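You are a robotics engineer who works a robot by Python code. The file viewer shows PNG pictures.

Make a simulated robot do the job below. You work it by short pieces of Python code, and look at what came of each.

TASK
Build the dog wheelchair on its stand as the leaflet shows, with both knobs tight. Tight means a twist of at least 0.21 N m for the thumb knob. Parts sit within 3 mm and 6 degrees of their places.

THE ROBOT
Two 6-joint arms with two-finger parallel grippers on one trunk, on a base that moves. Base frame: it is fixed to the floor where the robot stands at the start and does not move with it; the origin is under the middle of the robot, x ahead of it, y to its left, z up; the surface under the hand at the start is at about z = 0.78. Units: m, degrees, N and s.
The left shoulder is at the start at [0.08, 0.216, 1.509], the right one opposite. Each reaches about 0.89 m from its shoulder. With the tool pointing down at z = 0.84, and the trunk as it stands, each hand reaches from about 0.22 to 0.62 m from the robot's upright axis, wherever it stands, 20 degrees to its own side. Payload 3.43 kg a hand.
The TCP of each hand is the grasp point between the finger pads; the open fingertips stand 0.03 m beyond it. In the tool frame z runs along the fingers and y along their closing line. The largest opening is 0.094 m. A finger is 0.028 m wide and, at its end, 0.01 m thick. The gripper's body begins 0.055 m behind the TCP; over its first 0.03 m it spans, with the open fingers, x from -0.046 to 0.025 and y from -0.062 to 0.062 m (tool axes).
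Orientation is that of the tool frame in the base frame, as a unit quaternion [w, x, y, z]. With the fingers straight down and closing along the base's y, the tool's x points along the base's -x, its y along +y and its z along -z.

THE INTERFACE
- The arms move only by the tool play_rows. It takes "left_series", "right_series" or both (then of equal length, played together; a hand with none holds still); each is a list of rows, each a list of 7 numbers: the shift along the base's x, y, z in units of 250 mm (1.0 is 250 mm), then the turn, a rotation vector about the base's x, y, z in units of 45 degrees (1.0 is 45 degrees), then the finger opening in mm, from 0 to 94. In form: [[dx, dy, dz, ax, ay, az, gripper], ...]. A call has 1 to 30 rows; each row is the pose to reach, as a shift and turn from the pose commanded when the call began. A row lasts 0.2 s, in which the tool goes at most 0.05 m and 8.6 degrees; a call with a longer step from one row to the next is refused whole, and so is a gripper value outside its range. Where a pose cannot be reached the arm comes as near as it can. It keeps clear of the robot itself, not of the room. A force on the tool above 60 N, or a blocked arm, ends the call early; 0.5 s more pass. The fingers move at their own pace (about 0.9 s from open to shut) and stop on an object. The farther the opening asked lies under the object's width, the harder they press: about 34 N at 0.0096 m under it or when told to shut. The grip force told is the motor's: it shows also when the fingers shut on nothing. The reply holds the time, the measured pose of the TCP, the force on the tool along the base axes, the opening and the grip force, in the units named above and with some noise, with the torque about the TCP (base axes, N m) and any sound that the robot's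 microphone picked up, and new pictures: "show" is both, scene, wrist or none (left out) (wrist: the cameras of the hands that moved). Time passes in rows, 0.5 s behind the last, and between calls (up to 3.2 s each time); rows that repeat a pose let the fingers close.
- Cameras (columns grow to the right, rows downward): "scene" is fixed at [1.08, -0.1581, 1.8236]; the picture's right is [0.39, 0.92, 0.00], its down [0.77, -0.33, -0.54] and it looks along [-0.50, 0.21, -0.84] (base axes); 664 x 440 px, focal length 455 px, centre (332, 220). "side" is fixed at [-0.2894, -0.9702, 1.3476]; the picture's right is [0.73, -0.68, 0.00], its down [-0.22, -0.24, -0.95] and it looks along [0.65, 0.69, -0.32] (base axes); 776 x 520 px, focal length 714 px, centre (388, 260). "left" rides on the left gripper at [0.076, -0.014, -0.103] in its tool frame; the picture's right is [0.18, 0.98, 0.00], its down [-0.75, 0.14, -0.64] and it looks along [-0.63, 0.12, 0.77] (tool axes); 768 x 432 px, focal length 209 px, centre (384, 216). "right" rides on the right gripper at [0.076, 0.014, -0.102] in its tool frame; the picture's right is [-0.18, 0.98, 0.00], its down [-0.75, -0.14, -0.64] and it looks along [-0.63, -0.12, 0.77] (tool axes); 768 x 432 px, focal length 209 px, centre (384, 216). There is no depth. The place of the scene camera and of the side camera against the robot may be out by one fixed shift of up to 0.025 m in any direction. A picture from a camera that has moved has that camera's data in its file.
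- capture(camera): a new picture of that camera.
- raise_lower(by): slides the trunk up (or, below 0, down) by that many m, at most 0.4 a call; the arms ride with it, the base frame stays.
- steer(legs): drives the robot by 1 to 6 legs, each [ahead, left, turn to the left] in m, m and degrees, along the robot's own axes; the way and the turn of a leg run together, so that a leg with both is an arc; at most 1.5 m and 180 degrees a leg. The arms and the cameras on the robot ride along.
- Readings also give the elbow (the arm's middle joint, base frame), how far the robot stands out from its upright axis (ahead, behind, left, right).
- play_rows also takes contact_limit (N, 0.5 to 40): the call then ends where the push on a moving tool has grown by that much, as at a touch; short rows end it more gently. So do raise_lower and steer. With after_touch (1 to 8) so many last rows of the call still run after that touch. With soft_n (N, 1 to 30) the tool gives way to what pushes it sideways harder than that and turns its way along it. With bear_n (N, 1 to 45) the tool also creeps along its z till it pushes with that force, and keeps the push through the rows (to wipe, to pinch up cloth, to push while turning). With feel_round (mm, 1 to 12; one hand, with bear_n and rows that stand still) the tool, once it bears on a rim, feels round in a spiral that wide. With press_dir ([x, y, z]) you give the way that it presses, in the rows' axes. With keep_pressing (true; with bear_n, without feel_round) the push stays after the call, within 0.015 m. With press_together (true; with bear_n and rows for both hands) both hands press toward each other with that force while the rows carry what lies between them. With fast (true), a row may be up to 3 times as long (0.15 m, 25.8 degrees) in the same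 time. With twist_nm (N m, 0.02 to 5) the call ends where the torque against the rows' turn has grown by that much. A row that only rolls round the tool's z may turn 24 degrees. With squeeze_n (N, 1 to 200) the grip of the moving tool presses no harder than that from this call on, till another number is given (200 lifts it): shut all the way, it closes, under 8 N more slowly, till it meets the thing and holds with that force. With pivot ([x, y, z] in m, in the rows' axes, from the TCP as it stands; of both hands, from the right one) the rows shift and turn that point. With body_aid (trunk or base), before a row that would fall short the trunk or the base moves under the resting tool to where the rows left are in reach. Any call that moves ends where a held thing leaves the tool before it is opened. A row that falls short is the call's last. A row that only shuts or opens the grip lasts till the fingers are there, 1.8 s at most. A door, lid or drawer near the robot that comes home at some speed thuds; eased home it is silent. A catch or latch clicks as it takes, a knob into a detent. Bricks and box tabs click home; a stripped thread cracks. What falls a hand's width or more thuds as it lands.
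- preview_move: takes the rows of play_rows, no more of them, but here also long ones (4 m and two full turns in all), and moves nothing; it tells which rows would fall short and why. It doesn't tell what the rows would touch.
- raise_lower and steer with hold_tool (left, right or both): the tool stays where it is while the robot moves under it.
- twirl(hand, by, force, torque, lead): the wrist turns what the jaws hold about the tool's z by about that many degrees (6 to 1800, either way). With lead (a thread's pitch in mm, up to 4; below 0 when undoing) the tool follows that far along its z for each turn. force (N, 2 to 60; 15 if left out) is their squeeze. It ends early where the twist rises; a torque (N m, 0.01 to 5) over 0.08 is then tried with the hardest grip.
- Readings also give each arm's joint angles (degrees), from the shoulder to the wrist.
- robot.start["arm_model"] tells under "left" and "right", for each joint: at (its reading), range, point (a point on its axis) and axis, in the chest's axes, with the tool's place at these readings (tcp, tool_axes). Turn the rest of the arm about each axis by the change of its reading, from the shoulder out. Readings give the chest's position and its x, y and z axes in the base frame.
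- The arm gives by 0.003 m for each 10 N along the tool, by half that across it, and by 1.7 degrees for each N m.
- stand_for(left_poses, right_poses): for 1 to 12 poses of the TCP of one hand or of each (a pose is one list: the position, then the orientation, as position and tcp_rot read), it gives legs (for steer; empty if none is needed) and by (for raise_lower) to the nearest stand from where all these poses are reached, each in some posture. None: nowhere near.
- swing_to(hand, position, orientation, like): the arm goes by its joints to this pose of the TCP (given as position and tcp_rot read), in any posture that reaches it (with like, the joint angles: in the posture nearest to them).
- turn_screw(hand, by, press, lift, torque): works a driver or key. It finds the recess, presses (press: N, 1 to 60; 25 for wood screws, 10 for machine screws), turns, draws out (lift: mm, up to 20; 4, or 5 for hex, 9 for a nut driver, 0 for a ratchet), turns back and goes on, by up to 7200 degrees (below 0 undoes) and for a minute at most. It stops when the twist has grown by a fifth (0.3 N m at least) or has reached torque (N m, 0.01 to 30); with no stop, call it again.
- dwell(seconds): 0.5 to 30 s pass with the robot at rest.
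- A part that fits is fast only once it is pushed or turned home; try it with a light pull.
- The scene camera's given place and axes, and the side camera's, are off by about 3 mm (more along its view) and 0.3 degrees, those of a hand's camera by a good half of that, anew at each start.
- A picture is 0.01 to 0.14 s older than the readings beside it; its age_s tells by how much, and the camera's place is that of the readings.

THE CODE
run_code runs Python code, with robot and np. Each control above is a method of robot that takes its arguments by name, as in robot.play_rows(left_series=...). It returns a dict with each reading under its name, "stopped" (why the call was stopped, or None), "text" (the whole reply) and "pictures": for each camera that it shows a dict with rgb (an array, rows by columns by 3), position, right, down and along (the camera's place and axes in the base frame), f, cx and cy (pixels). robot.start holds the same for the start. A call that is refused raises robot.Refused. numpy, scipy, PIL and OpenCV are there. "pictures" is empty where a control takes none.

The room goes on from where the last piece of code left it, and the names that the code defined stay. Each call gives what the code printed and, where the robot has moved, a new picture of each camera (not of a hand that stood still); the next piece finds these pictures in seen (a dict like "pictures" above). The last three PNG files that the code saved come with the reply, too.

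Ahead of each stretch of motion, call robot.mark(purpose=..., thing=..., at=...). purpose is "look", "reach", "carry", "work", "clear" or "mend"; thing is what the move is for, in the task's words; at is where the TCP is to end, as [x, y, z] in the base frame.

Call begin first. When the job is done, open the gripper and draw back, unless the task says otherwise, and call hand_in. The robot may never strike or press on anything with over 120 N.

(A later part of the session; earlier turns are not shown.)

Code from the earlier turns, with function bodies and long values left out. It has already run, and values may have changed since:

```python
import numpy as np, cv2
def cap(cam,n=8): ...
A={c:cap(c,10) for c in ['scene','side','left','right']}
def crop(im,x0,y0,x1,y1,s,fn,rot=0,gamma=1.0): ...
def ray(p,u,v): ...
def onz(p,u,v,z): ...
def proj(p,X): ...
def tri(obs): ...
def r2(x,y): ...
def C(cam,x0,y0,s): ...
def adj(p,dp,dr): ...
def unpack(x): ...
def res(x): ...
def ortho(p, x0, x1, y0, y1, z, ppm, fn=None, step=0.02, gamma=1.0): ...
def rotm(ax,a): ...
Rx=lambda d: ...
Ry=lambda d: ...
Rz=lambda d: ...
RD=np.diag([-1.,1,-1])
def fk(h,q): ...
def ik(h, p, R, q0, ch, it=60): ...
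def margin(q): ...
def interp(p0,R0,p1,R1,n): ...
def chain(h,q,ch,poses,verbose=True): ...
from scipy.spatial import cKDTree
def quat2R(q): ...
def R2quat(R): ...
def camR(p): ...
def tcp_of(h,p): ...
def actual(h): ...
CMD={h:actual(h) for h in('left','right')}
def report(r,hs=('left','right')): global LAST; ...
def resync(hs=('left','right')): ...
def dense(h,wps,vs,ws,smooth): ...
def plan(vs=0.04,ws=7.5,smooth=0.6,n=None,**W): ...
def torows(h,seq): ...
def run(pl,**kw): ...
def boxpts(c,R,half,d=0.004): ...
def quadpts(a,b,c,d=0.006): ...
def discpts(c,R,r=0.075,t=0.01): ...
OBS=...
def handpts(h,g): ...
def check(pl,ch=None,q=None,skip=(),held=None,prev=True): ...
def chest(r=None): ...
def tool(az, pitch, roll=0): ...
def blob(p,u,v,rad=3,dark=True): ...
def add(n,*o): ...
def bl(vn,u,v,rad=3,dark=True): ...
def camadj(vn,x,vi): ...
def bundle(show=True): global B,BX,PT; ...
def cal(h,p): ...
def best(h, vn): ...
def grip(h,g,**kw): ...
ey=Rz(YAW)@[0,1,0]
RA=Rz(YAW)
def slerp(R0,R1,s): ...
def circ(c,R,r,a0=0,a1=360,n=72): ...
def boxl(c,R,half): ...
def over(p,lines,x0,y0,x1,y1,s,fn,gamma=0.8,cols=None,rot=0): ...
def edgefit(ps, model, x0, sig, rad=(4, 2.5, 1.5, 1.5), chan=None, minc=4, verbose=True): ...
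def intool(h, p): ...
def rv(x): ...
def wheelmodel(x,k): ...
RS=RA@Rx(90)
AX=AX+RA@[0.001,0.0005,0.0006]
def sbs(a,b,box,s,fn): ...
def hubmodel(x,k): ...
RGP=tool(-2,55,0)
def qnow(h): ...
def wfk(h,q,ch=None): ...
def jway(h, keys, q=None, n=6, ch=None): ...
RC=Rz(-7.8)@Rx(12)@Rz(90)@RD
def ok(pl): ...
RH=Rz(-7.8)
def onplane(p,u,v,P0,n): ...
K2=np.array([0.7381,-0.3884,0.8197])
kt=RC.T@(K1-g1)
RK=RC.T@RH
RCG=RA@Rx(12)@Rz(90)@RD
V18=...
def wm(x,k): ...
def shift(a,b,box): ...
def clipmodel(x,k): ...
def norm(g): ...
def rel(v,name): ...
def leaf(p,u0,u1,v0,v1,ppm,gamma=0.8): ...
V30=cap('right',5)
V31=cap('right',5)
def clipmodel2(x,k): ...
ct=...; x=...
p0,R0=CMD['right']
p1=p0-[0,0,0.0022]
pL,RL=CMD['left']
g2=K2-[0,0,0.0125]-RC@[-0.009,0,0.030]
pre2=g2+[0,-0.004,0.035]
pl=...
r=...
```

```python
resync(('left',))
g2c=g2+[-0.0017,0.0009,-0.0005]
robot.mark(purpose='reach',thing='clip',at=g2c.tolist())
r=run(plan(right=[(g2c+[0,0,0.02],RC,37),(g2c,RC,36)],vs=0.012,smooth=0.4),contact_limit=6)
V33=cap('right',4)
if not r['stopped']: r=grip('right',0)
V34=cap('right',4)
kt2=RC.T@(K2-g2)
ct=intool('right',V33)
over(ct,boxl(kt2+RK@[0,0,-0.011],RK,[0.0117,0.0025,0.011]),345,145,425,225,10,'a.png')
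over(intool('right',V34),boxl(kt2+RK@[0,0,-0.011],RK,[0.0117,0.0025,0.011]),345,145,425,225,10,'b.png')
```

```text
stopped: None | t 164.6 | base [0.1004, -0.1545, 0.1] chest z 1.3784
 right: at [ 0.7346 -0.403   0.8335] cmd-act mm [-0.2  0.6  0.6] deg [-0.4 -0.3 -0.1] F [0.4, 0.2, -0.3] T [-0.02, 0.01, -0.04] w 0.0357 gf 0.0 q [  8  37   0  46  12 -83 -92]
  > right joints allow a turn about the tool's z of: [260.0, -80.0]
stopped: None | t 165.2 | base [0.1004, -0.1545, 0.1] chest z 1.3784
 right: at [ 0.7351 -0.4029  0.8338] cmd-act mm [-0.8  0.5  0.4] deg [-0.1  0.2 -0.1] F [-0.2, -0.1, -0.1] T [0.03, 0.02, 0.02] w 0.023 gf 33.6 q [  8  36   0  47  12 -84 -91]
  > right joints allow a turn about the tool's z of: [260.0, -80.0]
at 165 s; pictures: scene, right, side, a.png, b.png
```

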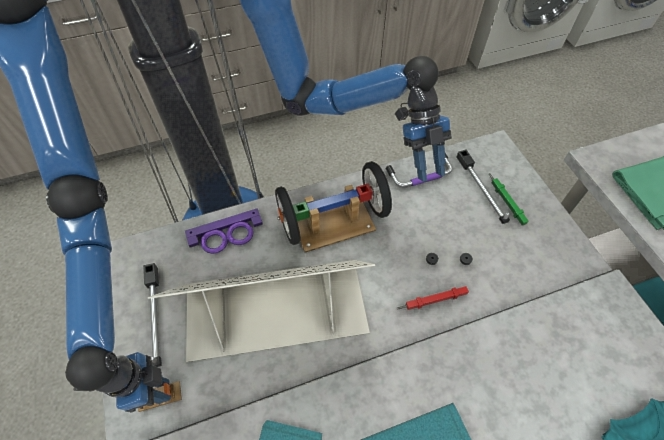

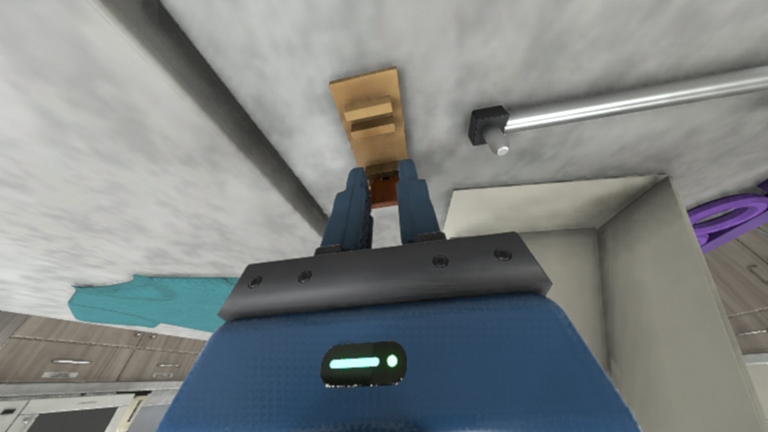

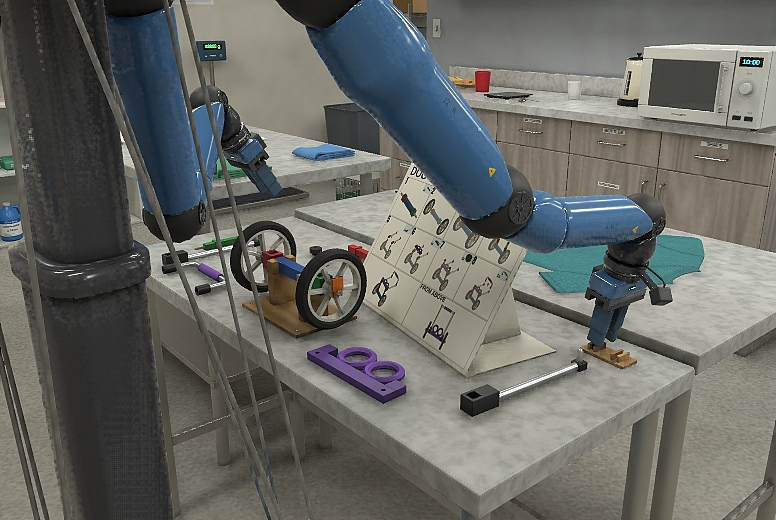

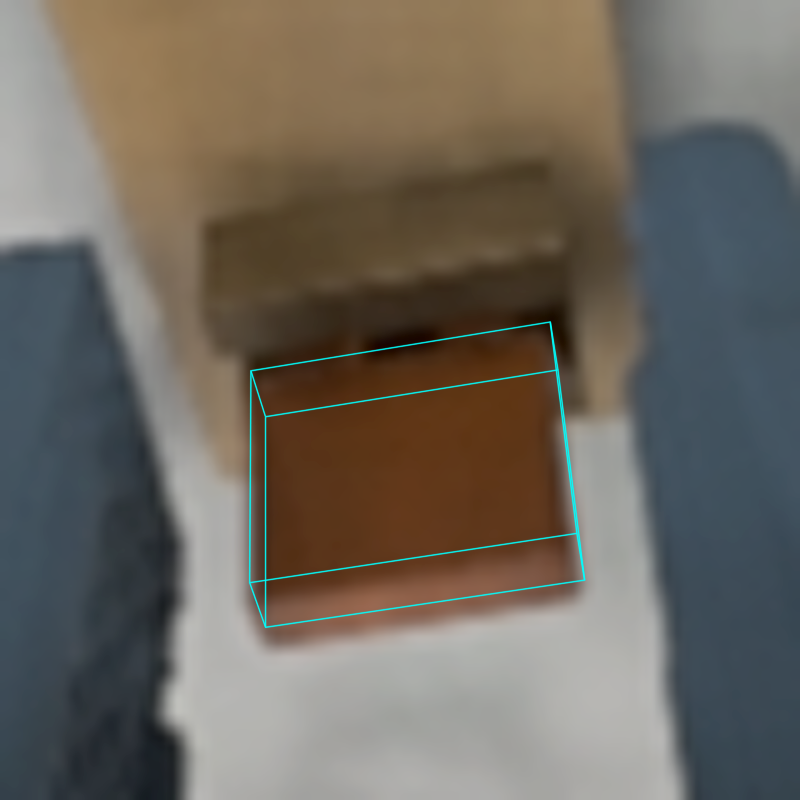

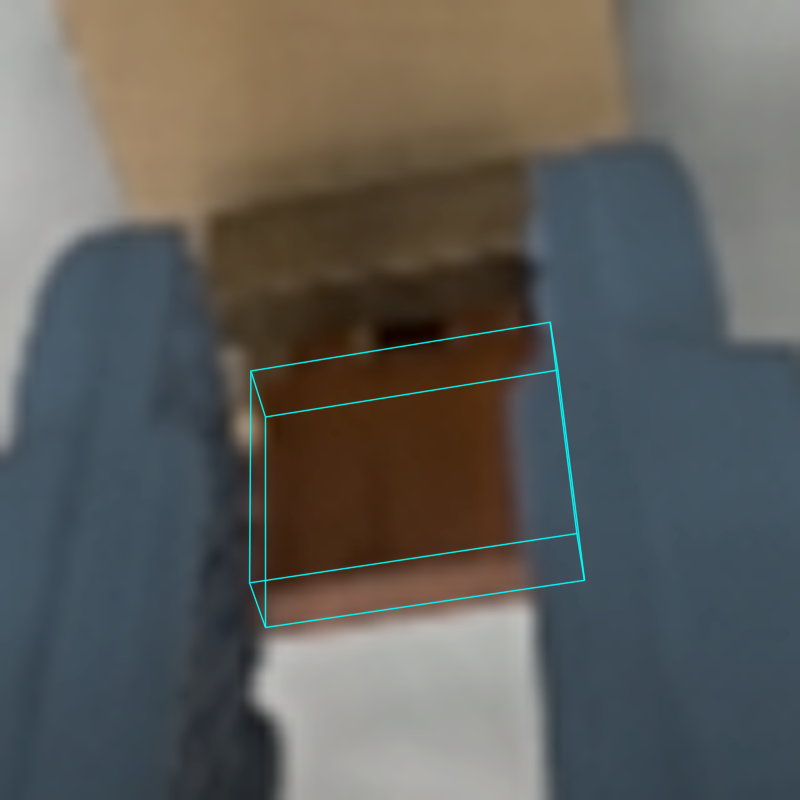

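```python
kt2=kt2+RK@[0,0.0005,0.0004]
CLP2=boxpts(kt2+RK@[0,0,-0.018],RK,np.array([0.012,0.0025,0.018]),0.003)
RCR=RA@Rz(180)@Rx(12)@Rz(90)@RD
AS=0.0015
pr=AX+(0.137+AS+0.002)*ey+[0,0,0.050]-RCR@kt2;print(pr)
RRP=Rz(-7)@Rx(18)@Rz(90)@RD     # red post grasp
RIG=RA@Rz(90)@Ry(90)@Rz(2)@RGP   # after standing the green post up
RIR=RA@Rz(180)@Rx(-90)@Rz(7)@RRP
print(RIG[:,2],RIG[:,0],RIR[:,2],RIR[:,0])
for ch in[(0.15,0.12,1.378,0),(0.15,0.04,1.378,0),(0.16,0.0,1.378,0)]:
    print(ch)
    chain('right',np.array([0,0,110,0,-100,0.]),ch,[('over',(0.54,0.15,1.0),tool(10,65,50)),('red',pr,RCR)])
    chain('left',np.array([47,6,117,26,-99,-40.]),ch,[('green',(0.585,0.579,0.812),RGP),('up',(0.55,0.45,0.98),tool(-45,45,-45)),('insG',AX-0.068*ey+[0,0,0.15],RIG),('insG',AX-0.068*ey+[0,0,0.11],RIG)])
    chain('left',np.array([0,30,60,0,-90,-80.]),ch,[('red',(0.770,0.235,0.812),RRP),('up',(0.7,0.3,0.95),RRP)])
    chain('left',np.array([0,0,110,60,-90,60.]),ch,[('insR',AX+0.105*ey+[0,0,0.15],RIR),('insR',AX+0.105*ey+[0,0,0.11],RIR)])
```

```text
[0.4729 0.2621 0.9287]
[-0.0472 -0.8178 -0.5736] [-0.033  -0.5726  0.8192] [ 0.0547  0.9495 -0.309 ] [0.0178 0.3085 0.9511]
(0.15, 0.12, 1.378, 0)
right over       q [ -46    2  126  -15 -107   79] margin 8 err 0.000 elbow [ 0.26 -0.06  1.02] wrist [0.45 0.14 1.19]
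right red        q [ -58   20   91   -7 -121  149] margin -6 err 0.000 elbow [0.31 0.04 1.05] wrist [0.48 0.3  1.13]
left green      q [ 46  -2  92  27 -68 -54] margin 19 err 0.000 elbow [0.25 0.35 1.01] wrist [0.47 0.58 0.98]
left up         q [  45   -5  122   48 -109  -25] margin 6 err 0.000 elbow [0.24 0.34 1.01] wrist [0.45 0.55 1.12]
left insG       q [-28 -10 128  48 -88 127] margin 3 err 0.000 elbow [0.21 0.35 1.01] wrist [0.47 0.21 1.13]
left insG       q [-28 -12 122  48 -83 121] margin 20 err 0.000 elbow [0.2  0.35 1.02] wrist [0.47 0.21 1.09]
left red        q [-17  39  36 -18 -79 104] margin 27 err 0.000 elbow [0.48 0.26 1.12] wrist [0.76 0.17 1.01]
left up         q [ -12   21   92  -20 -113   87] margin 2 err 0.000 elbow [0.39 0.3  1.05] wrist [0.69 0.24 1.14]
left insR       q [ -54    7  100  -82 -143  -94] margin -45 err 0.000 elbow [0.28 0.27 1.02] wrist [0.46 0.02 1.08]
left insR       q [ -54    6   94  -73 -141  -83] margin -28 err 0.000 elbow [0.27 0.28 1.02] wrist [0.46 0.02 1.04]
(0.15, 0.04, 1.378, 0)
right over       q [ -54   11  115  -18 -107   86] margin 8 err 0.000 elbow [ 0.29 -0.09  1.03] wrist [0.45 0.14 1.19]
right red        q [ -63   32   72   -5 -115  154] margin -1 err 0.000 elbow [0.33 0.02 1.09] wrist [0.48 0.3  1.13]
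left green      q [ 54   8  80  30 -70 -62] margin 18 err 0.000 elbow [0.28 0.33 1.02] wrist [0.47 0.58 0.98]
left up         q [  54    5  111   50 -114  -32] margin 1 err 0.000 elbow [0.27 0.31 1.02] wrist [0.45 0.55 1.12]
left insG       q [-12 -14 132  55 -99 117] margin -6 err 0.000 elbow [0.18 0.27 1.02] wrist [0.47 0.21 1.13]
left insG       q [-12 -16 126  54 -95 111] margin 16 err 0.000 elbow [0.16 0.27 1.02] wrist [0.47 0.21 1.09]
left red        q [ -9  34  46 -18 -81  95] margin 27 err 0.000 elbow [0.46 0.22 1.1 ] wrist [0.76 0.17 1.01]
left up         q [  -2   20   94  -19 -111   78] margin 4 err 0.000 elbow [0.39 0.25 1.05] wrist [0.69 0.24 1.14]
left insR       q [ -46   -3  111  -82 -135  -98] margin -45 err 0.000 elbow [0.24 0.24 1.01] wrist [0.46 0.02 1.08]
left insR       q [ -46   -4  105  -75 -134  -88] margin -20 err 0.000 elbow [0.24 0.25 1.01] wrist [0.46 0.02 1.04]
(0.16, 0.0, 1.378, 0)
right over       q [ -58   15  110  -19 -106   90] margin 9 err 0.000 elbow [ 0.31 -0.11  1.04] wrist [0.45 0.14 1.19]
right red        q [ -66   38   61   -5 -110  158] margin 2 err 0.000 elbow [0.34 0.01 1.12] wrist [0.48 0.3  1.13]
left green      q [ 58  13  74  32 -71 -67] margin 18 err 0.000 elbow [0.3  0.32 1.03] wrist [0.47 0.58 0.98]
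left up         q [  58    9  106   50 -116  -36] margin -1 err 0.000 elbow [0.29 0.29 1.03] wrist [0.45 0.55 1.12]
left insG       q [  -2  -17  134   58 -106  112] margin -11 err 0.000 elbow [0.17 0.22 1.02] wrist [0.47 0.21 1.13]
left insG       q [  -2  -19  128   57 -102  105] margin 10 err 0.000 elbow [0.16 0.22 1.02] wrist [0.47 0.21 1.09]
left red        q [ -5  30  53 -18 -82  90] margin 27 err 0.000 elbow [0.45 0.2  1.08] wrist [0.76 0.17 1.01]
left up         q [   3   18   96  -19 -110   73] margin 5 err 0.000 elbow [0.39 0.22 1.05] wrist [0.69 0.24 1.14]
left insR       q [ -42   -9  117  -82 -132  -98] margin -46 err 0.000 elbow [0.23 0.23 1.01] wrist [0.46 0.02 1.08]
left insR       q [ -42   -9  110  -75 -130  -89] margin -17 err 0.000 elbow [0.22 0.23 1.01] wrist [0.46 0.02 1.04]
at 165 s; pictures: none, as the robot has not moved
```

```python
RIR=RA@Rx(-90)@Rz(7)@RRP
OBS['clips']=boxpts([0.735,-0.412,0.787],RH,np.array([0.02,0.045,0.007]))
OBS['clipG']=boxpts(AX+(-0.137+AS)*ey+[0,0,0.008],RA,np.array([0.012,0.0025,0.018]))
ch=(0.155,0.04,1.418,0)
chain('right',np.array([0,0,110,0,-100,0.]),ch,[('over',(0.54,0.15,1.0),tool(10,65,50)),('red',pr,RCR)])
chain('left',np.array([0,30,60,0,-90,-80.]),ch,[('red',(0.770,0.235,0.812),RRP),('up',(0.68,0.28,0.95),slerp(RRP,RIR,0.3)),('insR',AX+0.105*ey+[0,0,0.15],RIR),('insR',AX+0.105*ey+[0,0,0.11],RIR)])
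robot.mark(purpose='carry',thing='clip',at=pr.tolist())
r=robot.raise_lower(by=0.04)
for h in CMD: CMD[h]=(CMD[h][0]+[0,0,0.04],CMD[h][1])
report(r)
p0,R0=CMD['right']
RT=tool(0,72,-20)
pl=plan(right=[((0.66,-0.44,0.895),slerp(R0,RT,0.25)),((0.54,-0.43,0.94),slerp(R0,RT,0.7)),((0.46,-0.33,0.97),RT)],vs=0.045)
q=check(pl,held={'right':CLP2})
d=np.array([0.155-0.1004,0.04+0.1545,0]);tr={k:cKDTree(v) for k,v in OBS.items()}
for h,(p,R) in(('right',pl['right'][-1][:2]),('left',CMD['left'])):
    X=np.r_[handpts(h,36),CLP2]
    print(h,{k:round(1000*min(t.query(X@R.T+p+d*s)[0].min() for s in np.linspace(0,1,15))) for k,t in tr.items() if k in('leaflet','axle','wheelL','wheelR')})
```

```text
right over       q [ -55    8  111  -18 -100   89] margin 15 err 0.000 elbow [ 0.28 -0.11  1.06] wrist [0.45 0.14 1.19]
right red        q [ -63   31   66   -5 -108  156] margin 5 err 0.000 elbow [0.33 0.02 1.13] wrist [0.48 0.3  1.13]
left red        q [ -9  37  32 -19 -71  98] margin 27 err 0.000 elbow [0.48 0.22 1.15] wrist [0.76 0.17 1.01]
left up         q [   7   16   93   10 -111   80] margin 4 err 0.000 elbow [0.37 0.27 1.08] wrist [0.68 0.31 1.15]
left insR       q [  31  -11  111   75 -126   90] margin -11 err 0.000 elbow [0.21 0.24 1.06] wrist [0.48 0.41 1.08]
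left insR       q [  31  -11  104   71 -124   82] margin -11 err 0.000 elbow [0.21 0.24 1.06] wrist [0.48 0.41 1.04]
stopped: None | t 166.3 | base [0.1004, -0.1545, 0.1] chest z 1.4172
 left: at [0.5412 0.3211 1.0362] cmd-act mm [ 0.3 -1.5  2.1] deg [0.1 0.1 0. ] F [0.2, -0.4, -0.4] T [-0.05, -0.06, -0.02] w 0.0362 gf 0.0 q [ 47   7   0 117  26 -99 -40]
 right: at [ 0.7344 -0.4021  0.8727] cmd-act mm [-0.  -0.3  1.5] deg [ 0.1  0.2 -0.1] F [-0.6, 0.3, 0.2] T [-0.01, 0.03, -0.01] w 0.0229 gf 34.1 q [  8  36   0  48  12 -84 -91]
right 11 rows; margin 13 (row 10, joint 2) err 0.0000 end q [-10 -19 134  -3 -98 -11] near(mm,row): {('held', 'clips'): (32, 0), ('held', 'railR'): (29, 1)}
every row is in reach
right {'leaflet': 67, 'axle': 109, 'wheelL': 297, 'wheelR': 85}
left {'leaflet': 249, 'axle': 161, 'wheelL': 102, 'wheelR': 294}
at 166 s; pictures: scene, right, left, side
```

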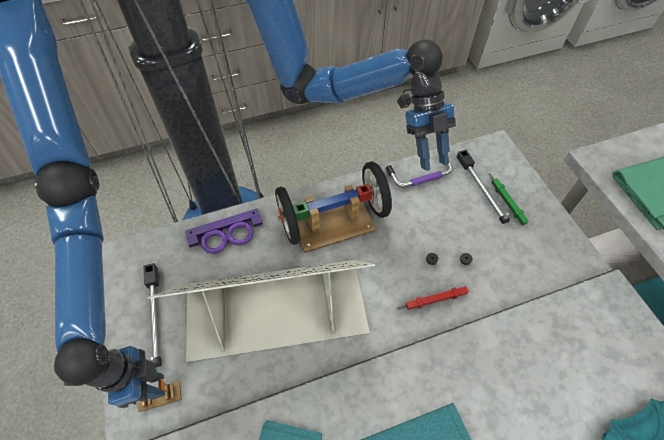

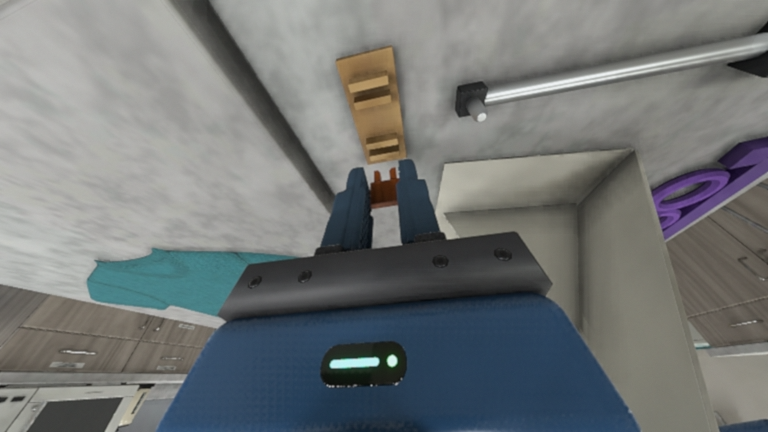

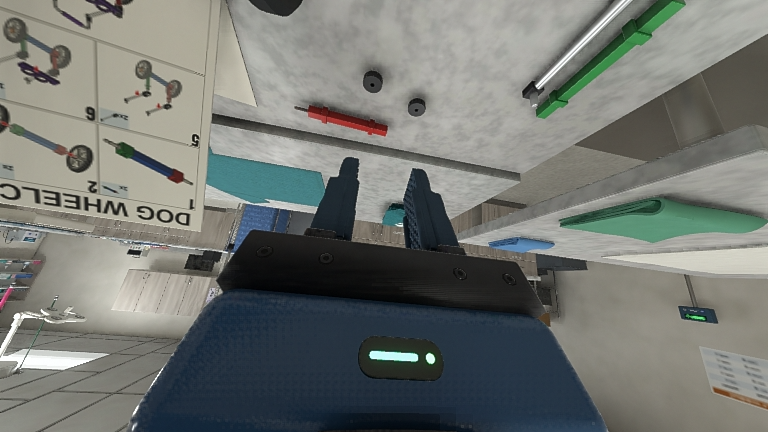

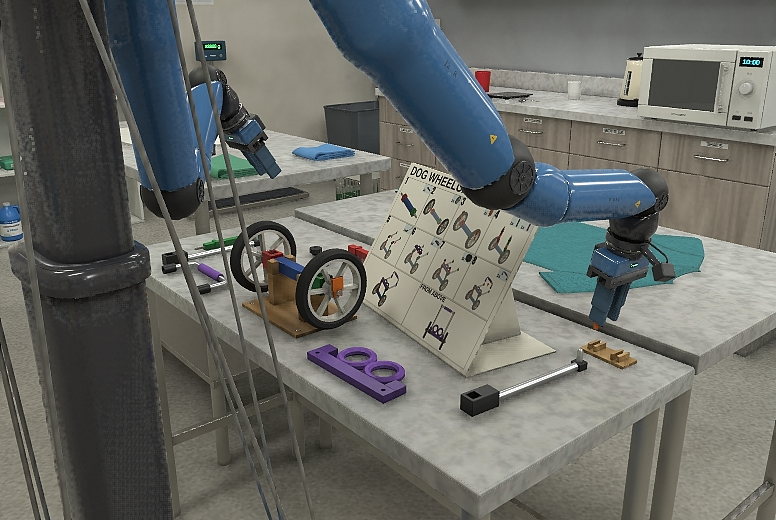

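```python
for ch in[(0.155,0.18,1.49,0),(0.155,0.16,1.48,0)]:
    print(ch)
    chain('right',np.array([0,0,110,0,-100,0.]),ch,[('over',(0.53,0.16,1.03),tool(10,68,50)),('over2',(0.49,0.27,1.0),Ry(-8)@RCR),('red',pr,RCR)])
    ch=(ch[0],ch[1],1.35,0)
    chain('left',np.array([47,6,117,26,-99,-40.]),ch,[('green',(0.585,0.579,0.812),RGP),('up',(0.55,0.45,0.98),tool(-45,45,-45)),('insG',AX-0.068*ey+[0,0,0.15],RIG),('insG',AX-0.068*ey+[0,0,0.11],RIG)])
    chain('left',np.array([0,30,60,0,-90,80.]),ch,[('red',(0.770,0.235,0.812),RRP),('up',(0.68,0.26,0.93),Ry(-10)@slerp(RRP,RIR,0.3)),('insR',AX+0.105*ey+[0,0,0.15],RIR),('insR',AX+0.105*ey+[0,0,0.11],RIR)])
```

```text
(0.155, 0.18, 1.49, 0)
right over       q [-40  -9 123 -11 -94  77] margin 15 err 0.000 elbow [ 0.22 -0.05  1.13] wrist [0.45 0.15 1.22]
right over2      q [ -57   11   97  -14 -113  146] margin 2 err 0.000 elbow [0.29 0.05 1.14] wrist [0.46 0.31 1.2 ]
right red        q [ -55   10   85   -7 -105  147] margin 3 err 0.000 elbow [0.29 0.04 1.14] wrist [0.48 0.3  1.13]
left green      q [ 39  -9 105  24 -69 -44] margin 18 err 0.000 elbow [0.22 0.38 0.99] wrist [0.47 0.58 0.98]
left up         q [  36  -10  132   47 -107  -16] margin 8 err 0.000 elbow [0.22 0.38 0.99] wrist [0.45 0.55 1.12]
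left insG       q [-39  -3 127  42 -86 137] margin 6 err 0.000 elbow [0.25 0.38 0.99] wrist [0.47 0.21 1.13]
left insG       q [-39  -6 122  43 -80 132] margin 21 err 0.000 elbow [0.23 0.4  0.99] wrist [0.47 0.21 1.09]
left red        q [-23  42  37 -17 -84 108] margin 25 err 0.000 elbow [0.48 0.29 1.1 ] wrist [0.76 0.17 1.01]
left up         q [ -14   15  104    7 -107  100] margin 8 err 0.000 elbow [0.36 0.36 1.01] wrist [0.65 0.29 1.13]
left insR       q [   2  -15  128   75 -102  110] margin 5 err 0.000 elbow [0.17 0.39 0.99] wrist [0.48 0.41 1.08]
left insR       q [   2  -17  122   74 -100  102] margin 13 err 0.000 elbow [0.16 0.39 0.99] wrist [0.48 0.41 1.04]
(0.155, 0.16, 1.48, 0)
right over       q [-43  -6 122 -12 -97  79] margin 15 err 0.000 elbow [ 0.23 -0.06  1.12] wrist [0.45 0.15 1.22]
right over2      q [ -58   14   94  -14 -114  147] margin 1 err 0.000 elbow [0.3  0.05 1.14] wrist [0.46 0.31 1.2 ]
right red        q [ -56   12   83   -6 -106  148] margin 2 err 0.000 elbow [0.3  0.04 1.13] wrist [0.48 0.3  1.13]
left green      q [ 42  -7 103  25 -71 -47] margin 18 err 0.000 elbow [0.23 0.37 0.99] wrist [0.47 0.58 0.98]
left up         q [  40   -8  130   48 -109  -18] margin 6 err 0.000 elbow [0.23 0.37 0.99] wrist [0.45 0.55 1.12]
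left insG       q [-36  -5 129  44 -87 135] margin 4 err 0.000 elbow [0.24 0.37 0.99] wrist [0.47 0.21 1.13]
left insG       q [-36  -8 124  44 -82 130] margin 19 err 0.000 elbow [0.22 0.38 0.99] wrist [0.47 0.21 1.09]
left red        q [-21  39  42 -17 -86 106] margin 25 err 0.000 elbow [0.47 0.28 1.09] wrist [0.76 0.17 1.01]
left up         q [ -11   14  105    7 -108   98] margin 7 err 0.000 elbow [0.36 0.35 1.01] wrist [0.65 0.29 1.13]
left insR       q [   7  -15  128   77 -106  109] margin 3 err 0.000 elbow [0.18 0.37 0.99] wrist [0.48 0.41 1.08]
left insR       q [   7  -17  121   75 -104  101] margin 9 err 0.000 elbow [0.17 0.37 0.99] wrist [0.48 0.41 1.04]
at 166 s; pictures: none, as the robot has not moved
```

```python
d=np.array([0.15-0.1004,0.18+0.1545,0])
for h,(p,R) in(('right',pl['right'][-1][:2]),('left',CMD['left'])):
    X=np.r_[handpts(h,36),CLP2]
    print(h,{k:round(1000*min(t.query(X@R.T+p+[0,0,0.075]+d*s)[0].min() for s in np.linspace(0,1,25))) for k,t in tr.items() if k in('leaflet','axle','wheelL','wheelR')})
r=run(pl)
r=robot.raise_lower(by=0.075);print(r['stopped'])
r=robot.steer(legs=[[float(d[0]),float(d[1]),0]])
resync();report(r)
```

```text
right {'leaflet': 112, 'axle': 124, 'wheelL': 202, 'wheelR': 69}
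left {'leaflet': 276, 'axle': 227, 'wheelL': 165, 'wheelR': 333}
stopped: None | t 168.9 | base [0.1004, -0.1546, 0.1] chest z 1.4172
 right: at [ 0.4604 -0.3323  0.9691] cmd-act mm [-0.4  2.3  0.9] deg [-0.1  0.1 -0.1] F [-0.2, 0.0, -0.6] T [-0.05, 0.01, 0.0] w 0.0229 gf 34.0 q [-10 -19   0 134  -3 -97 -11]
  > right joints allow a turn about the tool's z of: [180.0, -160.0]
None
stopped: None | t 173.3 | base [0.1474, 0.1824, 0.1] chest z 1.4936
 left: at [0.5922 0.657  1.1099] cmd-act mm [0. 0. 0.] deg [0. 0. 0.] F [-0.5, 1.1, -0.1] T [0.01, -0.06, -0.02] w 0.0362 gf 0.0 q [ 47   6   0 117  26 -99 -40]
 right: at [0.5114 0.0052 1.0447] cmd-act mm [0. 0. 0.] deg [0. 0. 0.] F [0.4, 0.6, -0.5] T [-0.02, 0.0, -0.01] w 0.0229 gf 33.9 q [-10 -19   0 134  -3 -97 -11]
at 173 s; pictures: scene, right, left, side
```

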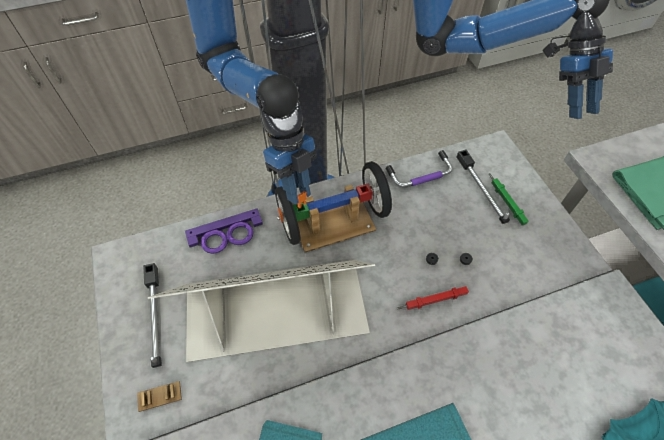

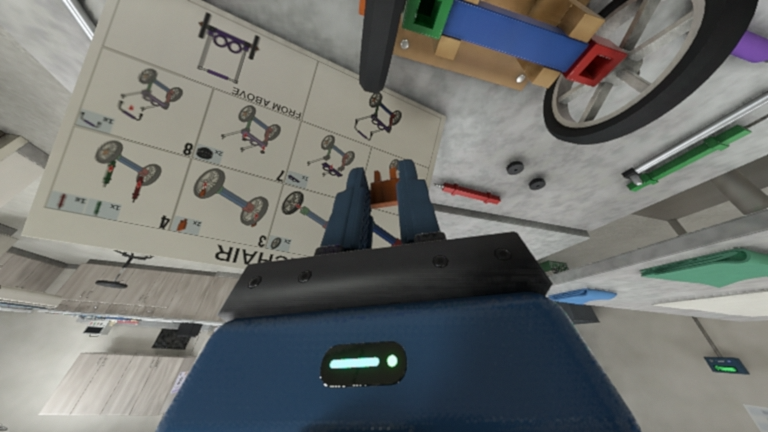

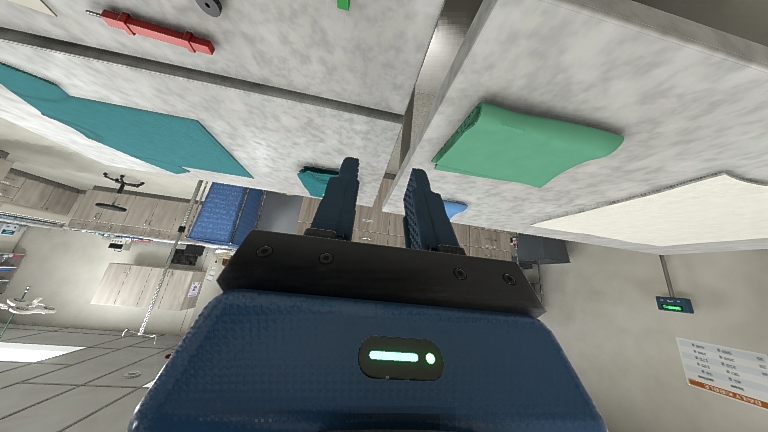

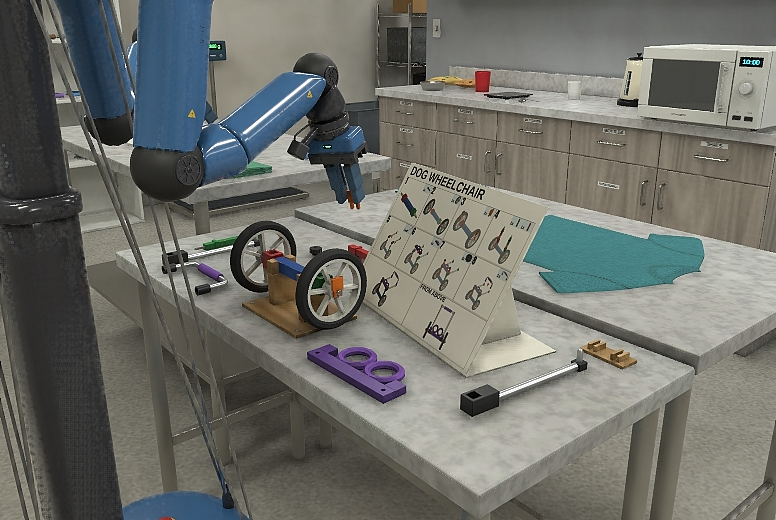

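```python
V35=cap('right',4);C35=cap('scene',5);S35=cap('side',5)
print('red block vs start',shift(A['scene'],C35,(358,185,370,198)))
p0,R0=CMD['right']
W=jway('right',[(p0,R0,0),((0.53,0.17,1.035),tool(10,68,60),0),((0.50,0.275,1.005),Ry(-12)@RCR,0)],n=6)
pl=plan(right=W+[(pr+0.012*ey+[0,0,0.03],RCR,0,0.6),(pr,RCR,0,0.3)],ws=8.2)
q=check(pl,held={'right':CLP2})
if ok(pl):
    r=run(pl)
    V36=cap('right',6);C36=cap('scene',4)
    c36=cal('right',V36);t36,R36=tcp_of('right',V36)
    Ls=[circ(AX+(y+AS)*ey,RS,rr) for y,rr in((0.131,0.0066),(0.134,0.005),(0.140,0.005),(0.146,0.0033))]+[circ(AX+(0.131+AS)*ey,RS,0.0143),circ(AX+(0.1278+AS)*ey,RS,0.06)]
    Lc=boxl(t36+R36@(kt2+RK@[0,0,-0.011]),R36@RK,[0.0117,0.0025,0.011])
    over(c36,Ls+Lc,340,125,440,225,12,'a.png',gamma=0.6,cols=[(0,255,255),(0,255,0),(255,0,0),(0,0,255),(0,255,255),(0,255,255)]+[(255,255,0)]*20)
    sbs(V18,V36,(365,145,405,195),20,'b.png')
```

```text
red block vs start [ 0.82 -0.16]
  key 0 [-10. -19. 134.  -3. -97. -11.]
  key 1 [-40.  -8. 122. -11. -95.  87.]
  key 2 [ -57.   11.   96.  -17. -110.  146.]
right 22 rows; margin 5 (row 16, joint 4) err 0.0000 end q [ -54   10   85   -7 -104  146] near(mm,row): {('held', 'wheelL'): (3, 21), ('hand', 'wheelL'): (4, 21), ('held', 'axle'): (10, 21), ('hand', 'axle'): (32, 21)}
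every row is in reach
every row is in reach
stopped: None | t 178.0 | base [0.1474, 0.1821, 0.1] chest z 1.4937
 right: at [0.4744 0.2611 0.9278] cmd-act mm [-1.5  1.1  0.9] deg [0.  0.1 0. ] F [0.1, -0.3, 0.2] T [0.02, 0.03, 0.01] w 0.0229 gf 34.2 q [ -54   10    0   84   -7 -104  146]
  > right joints allow a turn about the tool's z of: [20.0, -310.0]
at 178 s; pictures: scene, right, side, a.png, b.png
```

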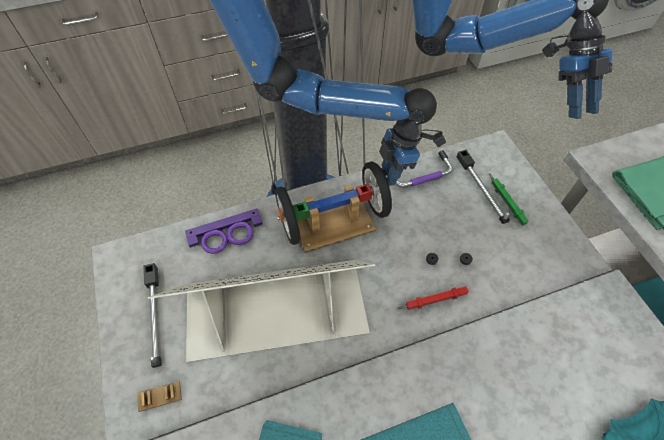

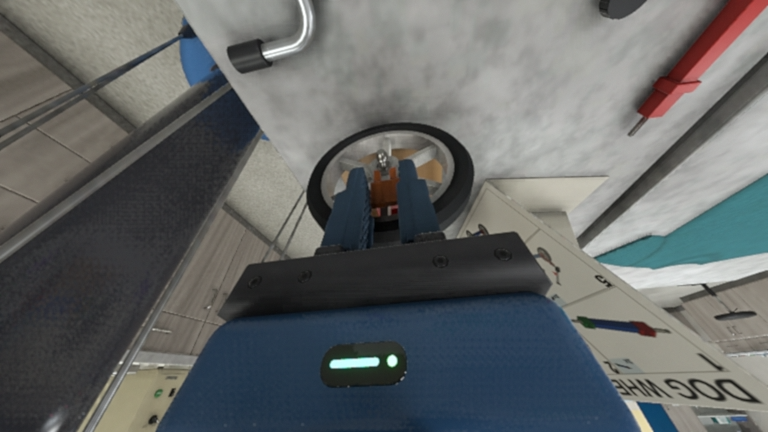

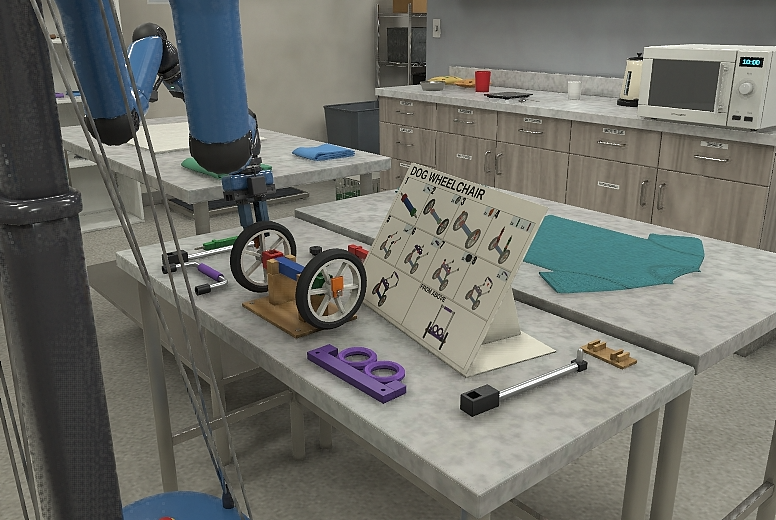

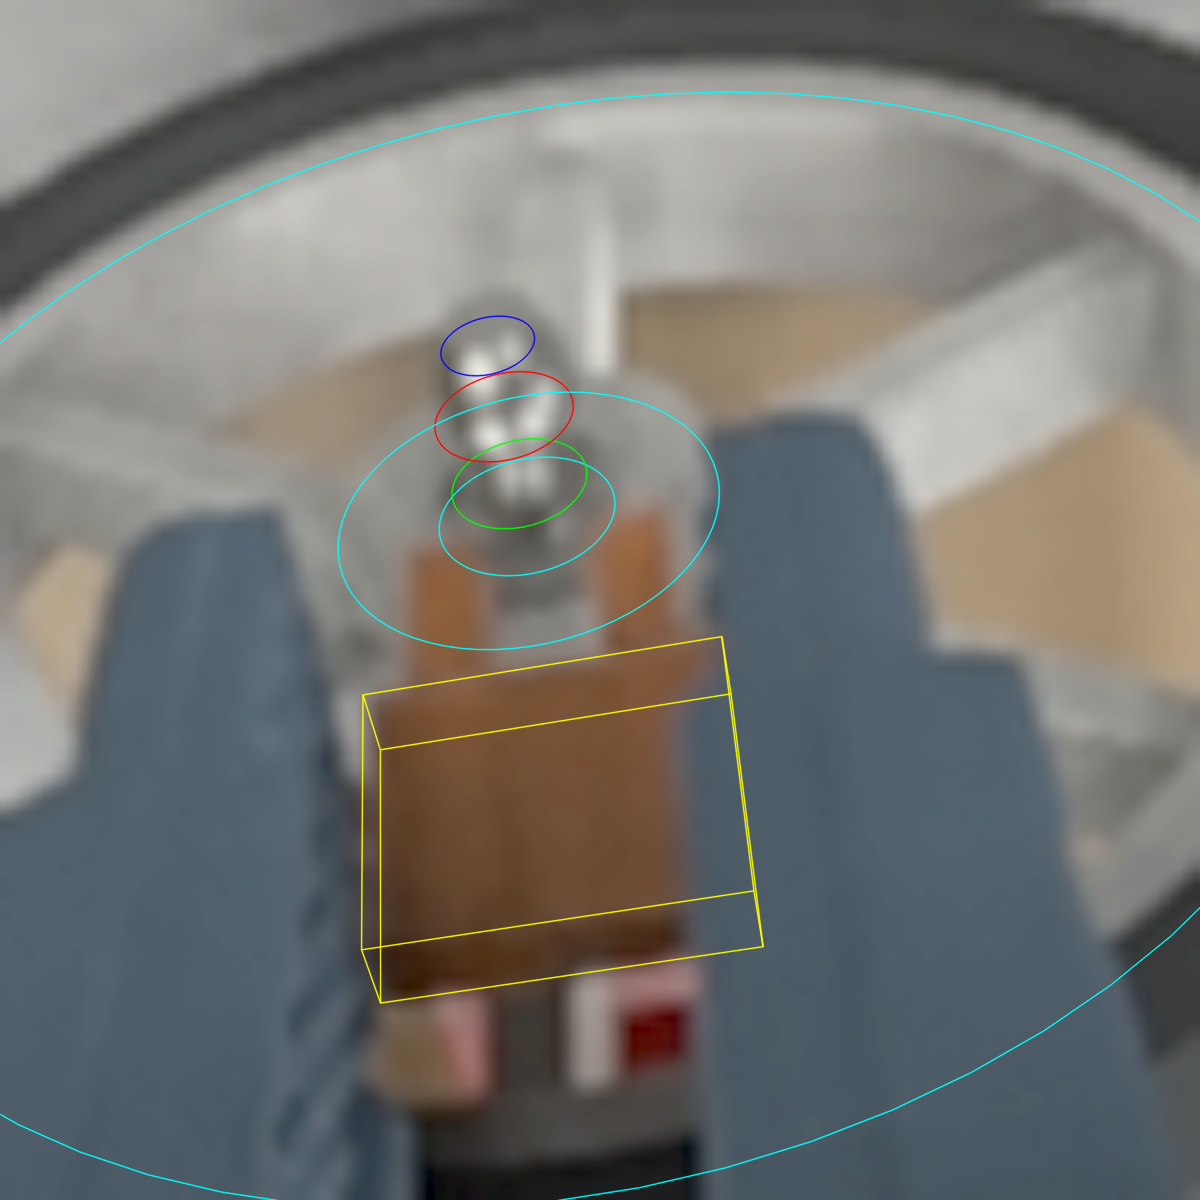

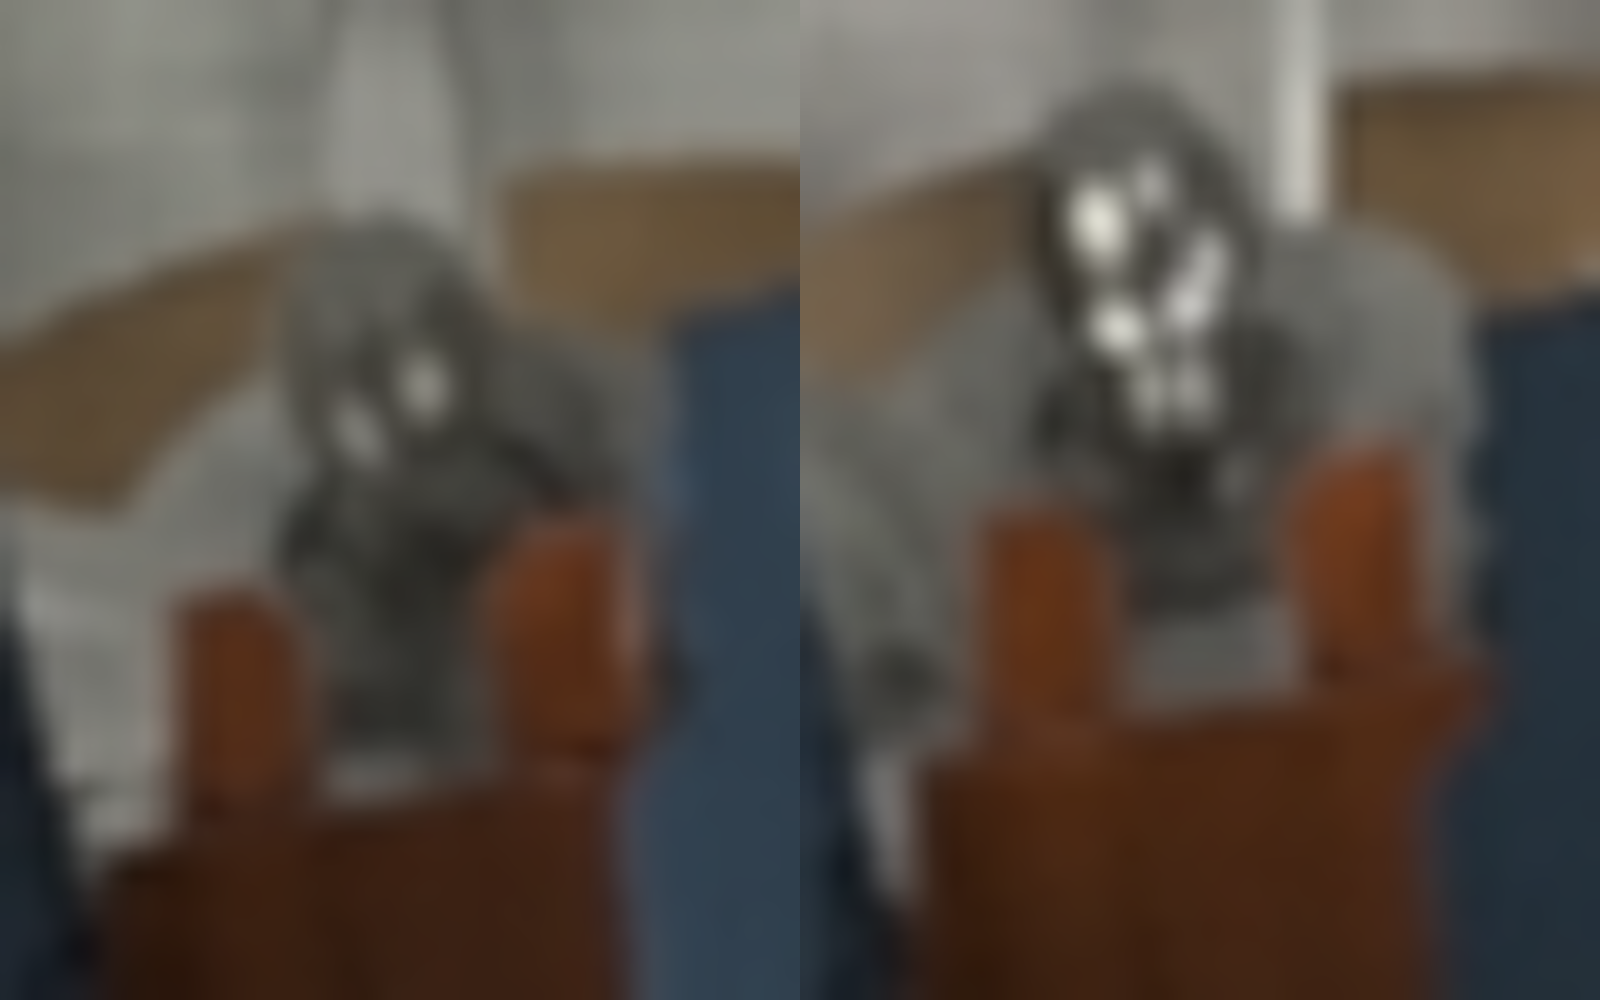

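```python
AS=0.0022
p0,R0=CMD['right'];c=p0-0.0004*ey-0.001*RCR[:,1]
tgt=c-[0,0,0.0248]
robot.mark(purpose='work',thing='clip',at=tgt.tolist())
r=run(plan(right=[(c-[0,0,0.005],RCR),(tgt,RCR)],vs=0.0025,smooth=0.3),contact_limit=5)
t,R=actual('right');print('clip top in axle frame',RA.T@(t+R@kt2-AX)*1000)
V37=cap('right',6)
sbs(V31,V37,(355,155,415,220),12,'a.png')
```

```text
stopped: None | t 180.5 | base [0.1474, 0.1821, 0.1] chest z 1.4938
 right: at [0.4741 0.2594 0.9049] cmd-act mm [-2.2  2.3 -1. ] deg [0.2 0.  0.1] F [0.3, -0.5, 1.7] T [-0.03, 0.05, 0.02] w 0.0229 gf 34.3 q [ -54   10    0   80   -7 -100  147]
  > right joints allow a turn about the tool's z of: [20.0, -310.0]
  > heard: snap
clip top in axle frame [  1.2991 137.8406  26.2455]
at 181 s; pictures: scene, right, side, a.png
```

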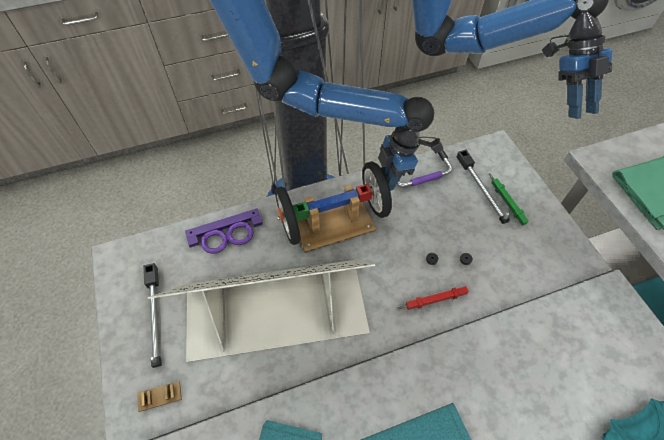

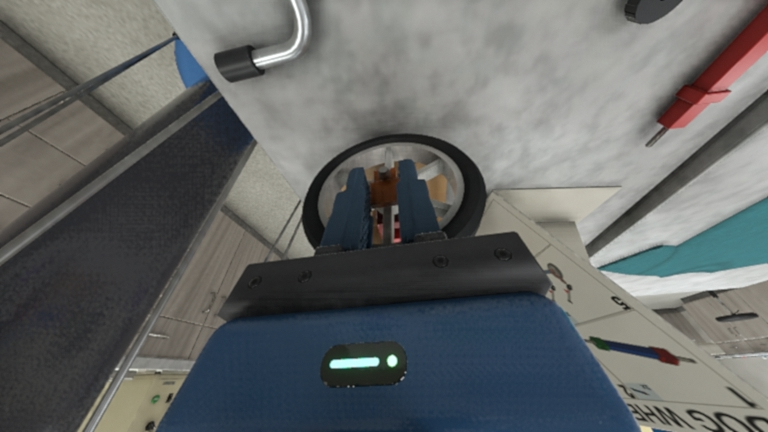

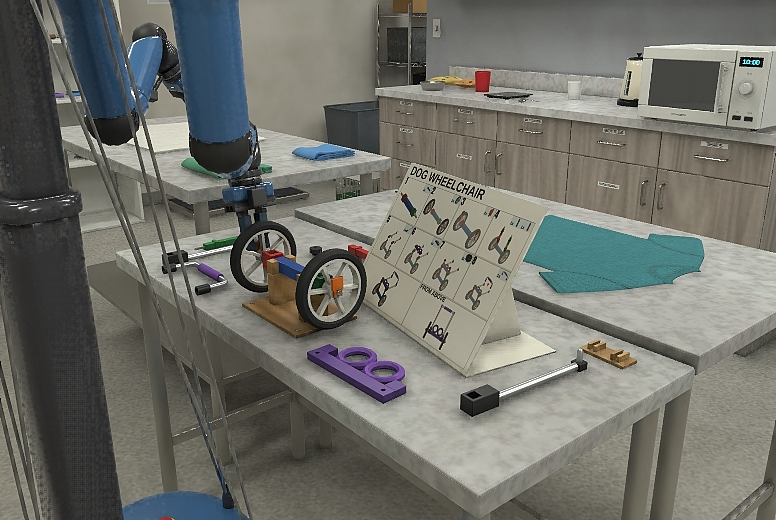

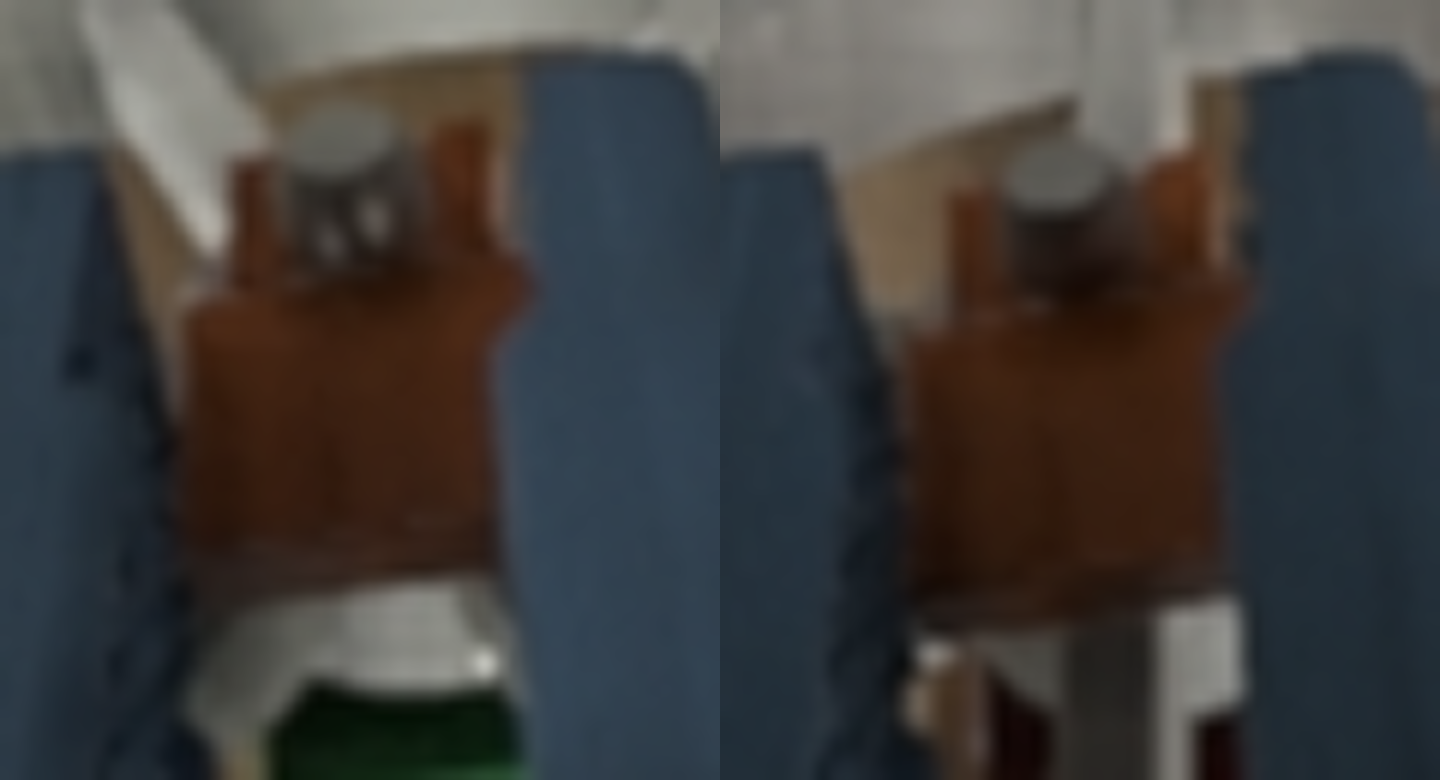

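```python
p0,R0=CMD['right'];p1=p0-0.003*ey+[0,0,0.0007]
r=run({'right':[(p0-0.0015*ey+[0,0,0.0007],R0,0),(p1,R0,0),(p1,R0,0),(p1,R0,0),(p1,R0,38)]})
C38=cap('scene',5);print('red block vs start',shift(A['scene'],C38,(358,185,370,198)),'green',shift(A['scene'],C38,(297,203,307,219)))
OBS['clipR']=boxpts(AX+(0.137)*ey+[0,0,0.008],RA,np.array([0.012,0.0025,0.018]))
RRR=tool(-8.5,45,0)
a=(p1+0.014*ey+[0,0,0.03],R0,38)
W=jway('right',[((0.50,0.275,1.005),Ry(-12)@RCR,38),((0.53,0.15,1.04),tool(10,66,60),42),((0.49,-0.22,1.07),RRR,46,[20,-20,130,0,-70,0])],n=6)
gp=np.array([0.592,0.579,0.7905])-RGP@[0,0,0.0115];print(gp)
pl=plan(right=[a+(0.4,)]+[((0.50,0.275,1.005),Ry(-12)@RCR,38,0.7)]+W,left=[(CMD['left'][0],RGP,36,0.008),(gp+[-0.03,0.01,0.13],RGP,36),(gp-0.06*RGP[:,2],RGP,36,0.6)],ws=8.2)
q=check(pl)
```

```text
stopped: None | t 181.8 | base [0.1474, 0.1821, 0.1] chest z 1.4937
 right: at [0.4735 0.2568 0.9046] cmd-act mm [-1.7  2.  -0.1] deg [ 0.  -0.1  0.1] F [-0.3, -0.3, 0.4] T [0.01, -0.02, -0.02] w 0.0377 gf 0.1 q [ -54   10    0   80   -7 -100  147]
  > right joints allow a turn about the tool's z of: [20.0, -310.0]
red block vs start [ 0.32 -0.  ] green [ 0.29 -0.04]
  key 0 [ -57.   11.   96.  -17. -110.  146.]
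  key 1 [-38. -10. 125. -11. -93.  86.]
  key 2 [ 55. -24. 133.  32. -76. -45.]
[0.5854 0.5792 0.7999]
right 28 rows; margin 6 (row 6, joint 4) err 0.0000 end q [ 55 -24 133  32 -76 -45] near(mm,row): {('hand', 'axle'): (16, 0), ('hand', 'wheelL'): (2, 0), ('hand', 'clipR'): (6, 0)}
left 28 rows; margin 16 (row 0, joint 4) err 0.0000 end q [ 43  -9  85  30 -54 -58] near(mm,row): {('hand', 'railL'): (23, 27), ('hand', 'green'): (19, 27)}
right hand would fall short: row 24, 25, 26, 27, 28 (row 24: the arm would meet the robot's body; short by 0.023 m and 4.0 degrees; no clear posture reaches the last pose from here; it does with the base 0.0 m ahead and 0.1 to the left; it does with the tool turned by [-12.0, 23.0, -15.0] degrees about the base axes; with body_aid the robot looks for a place from which the rows are in reach)
at 182 s; pictures: scene, right, side
```

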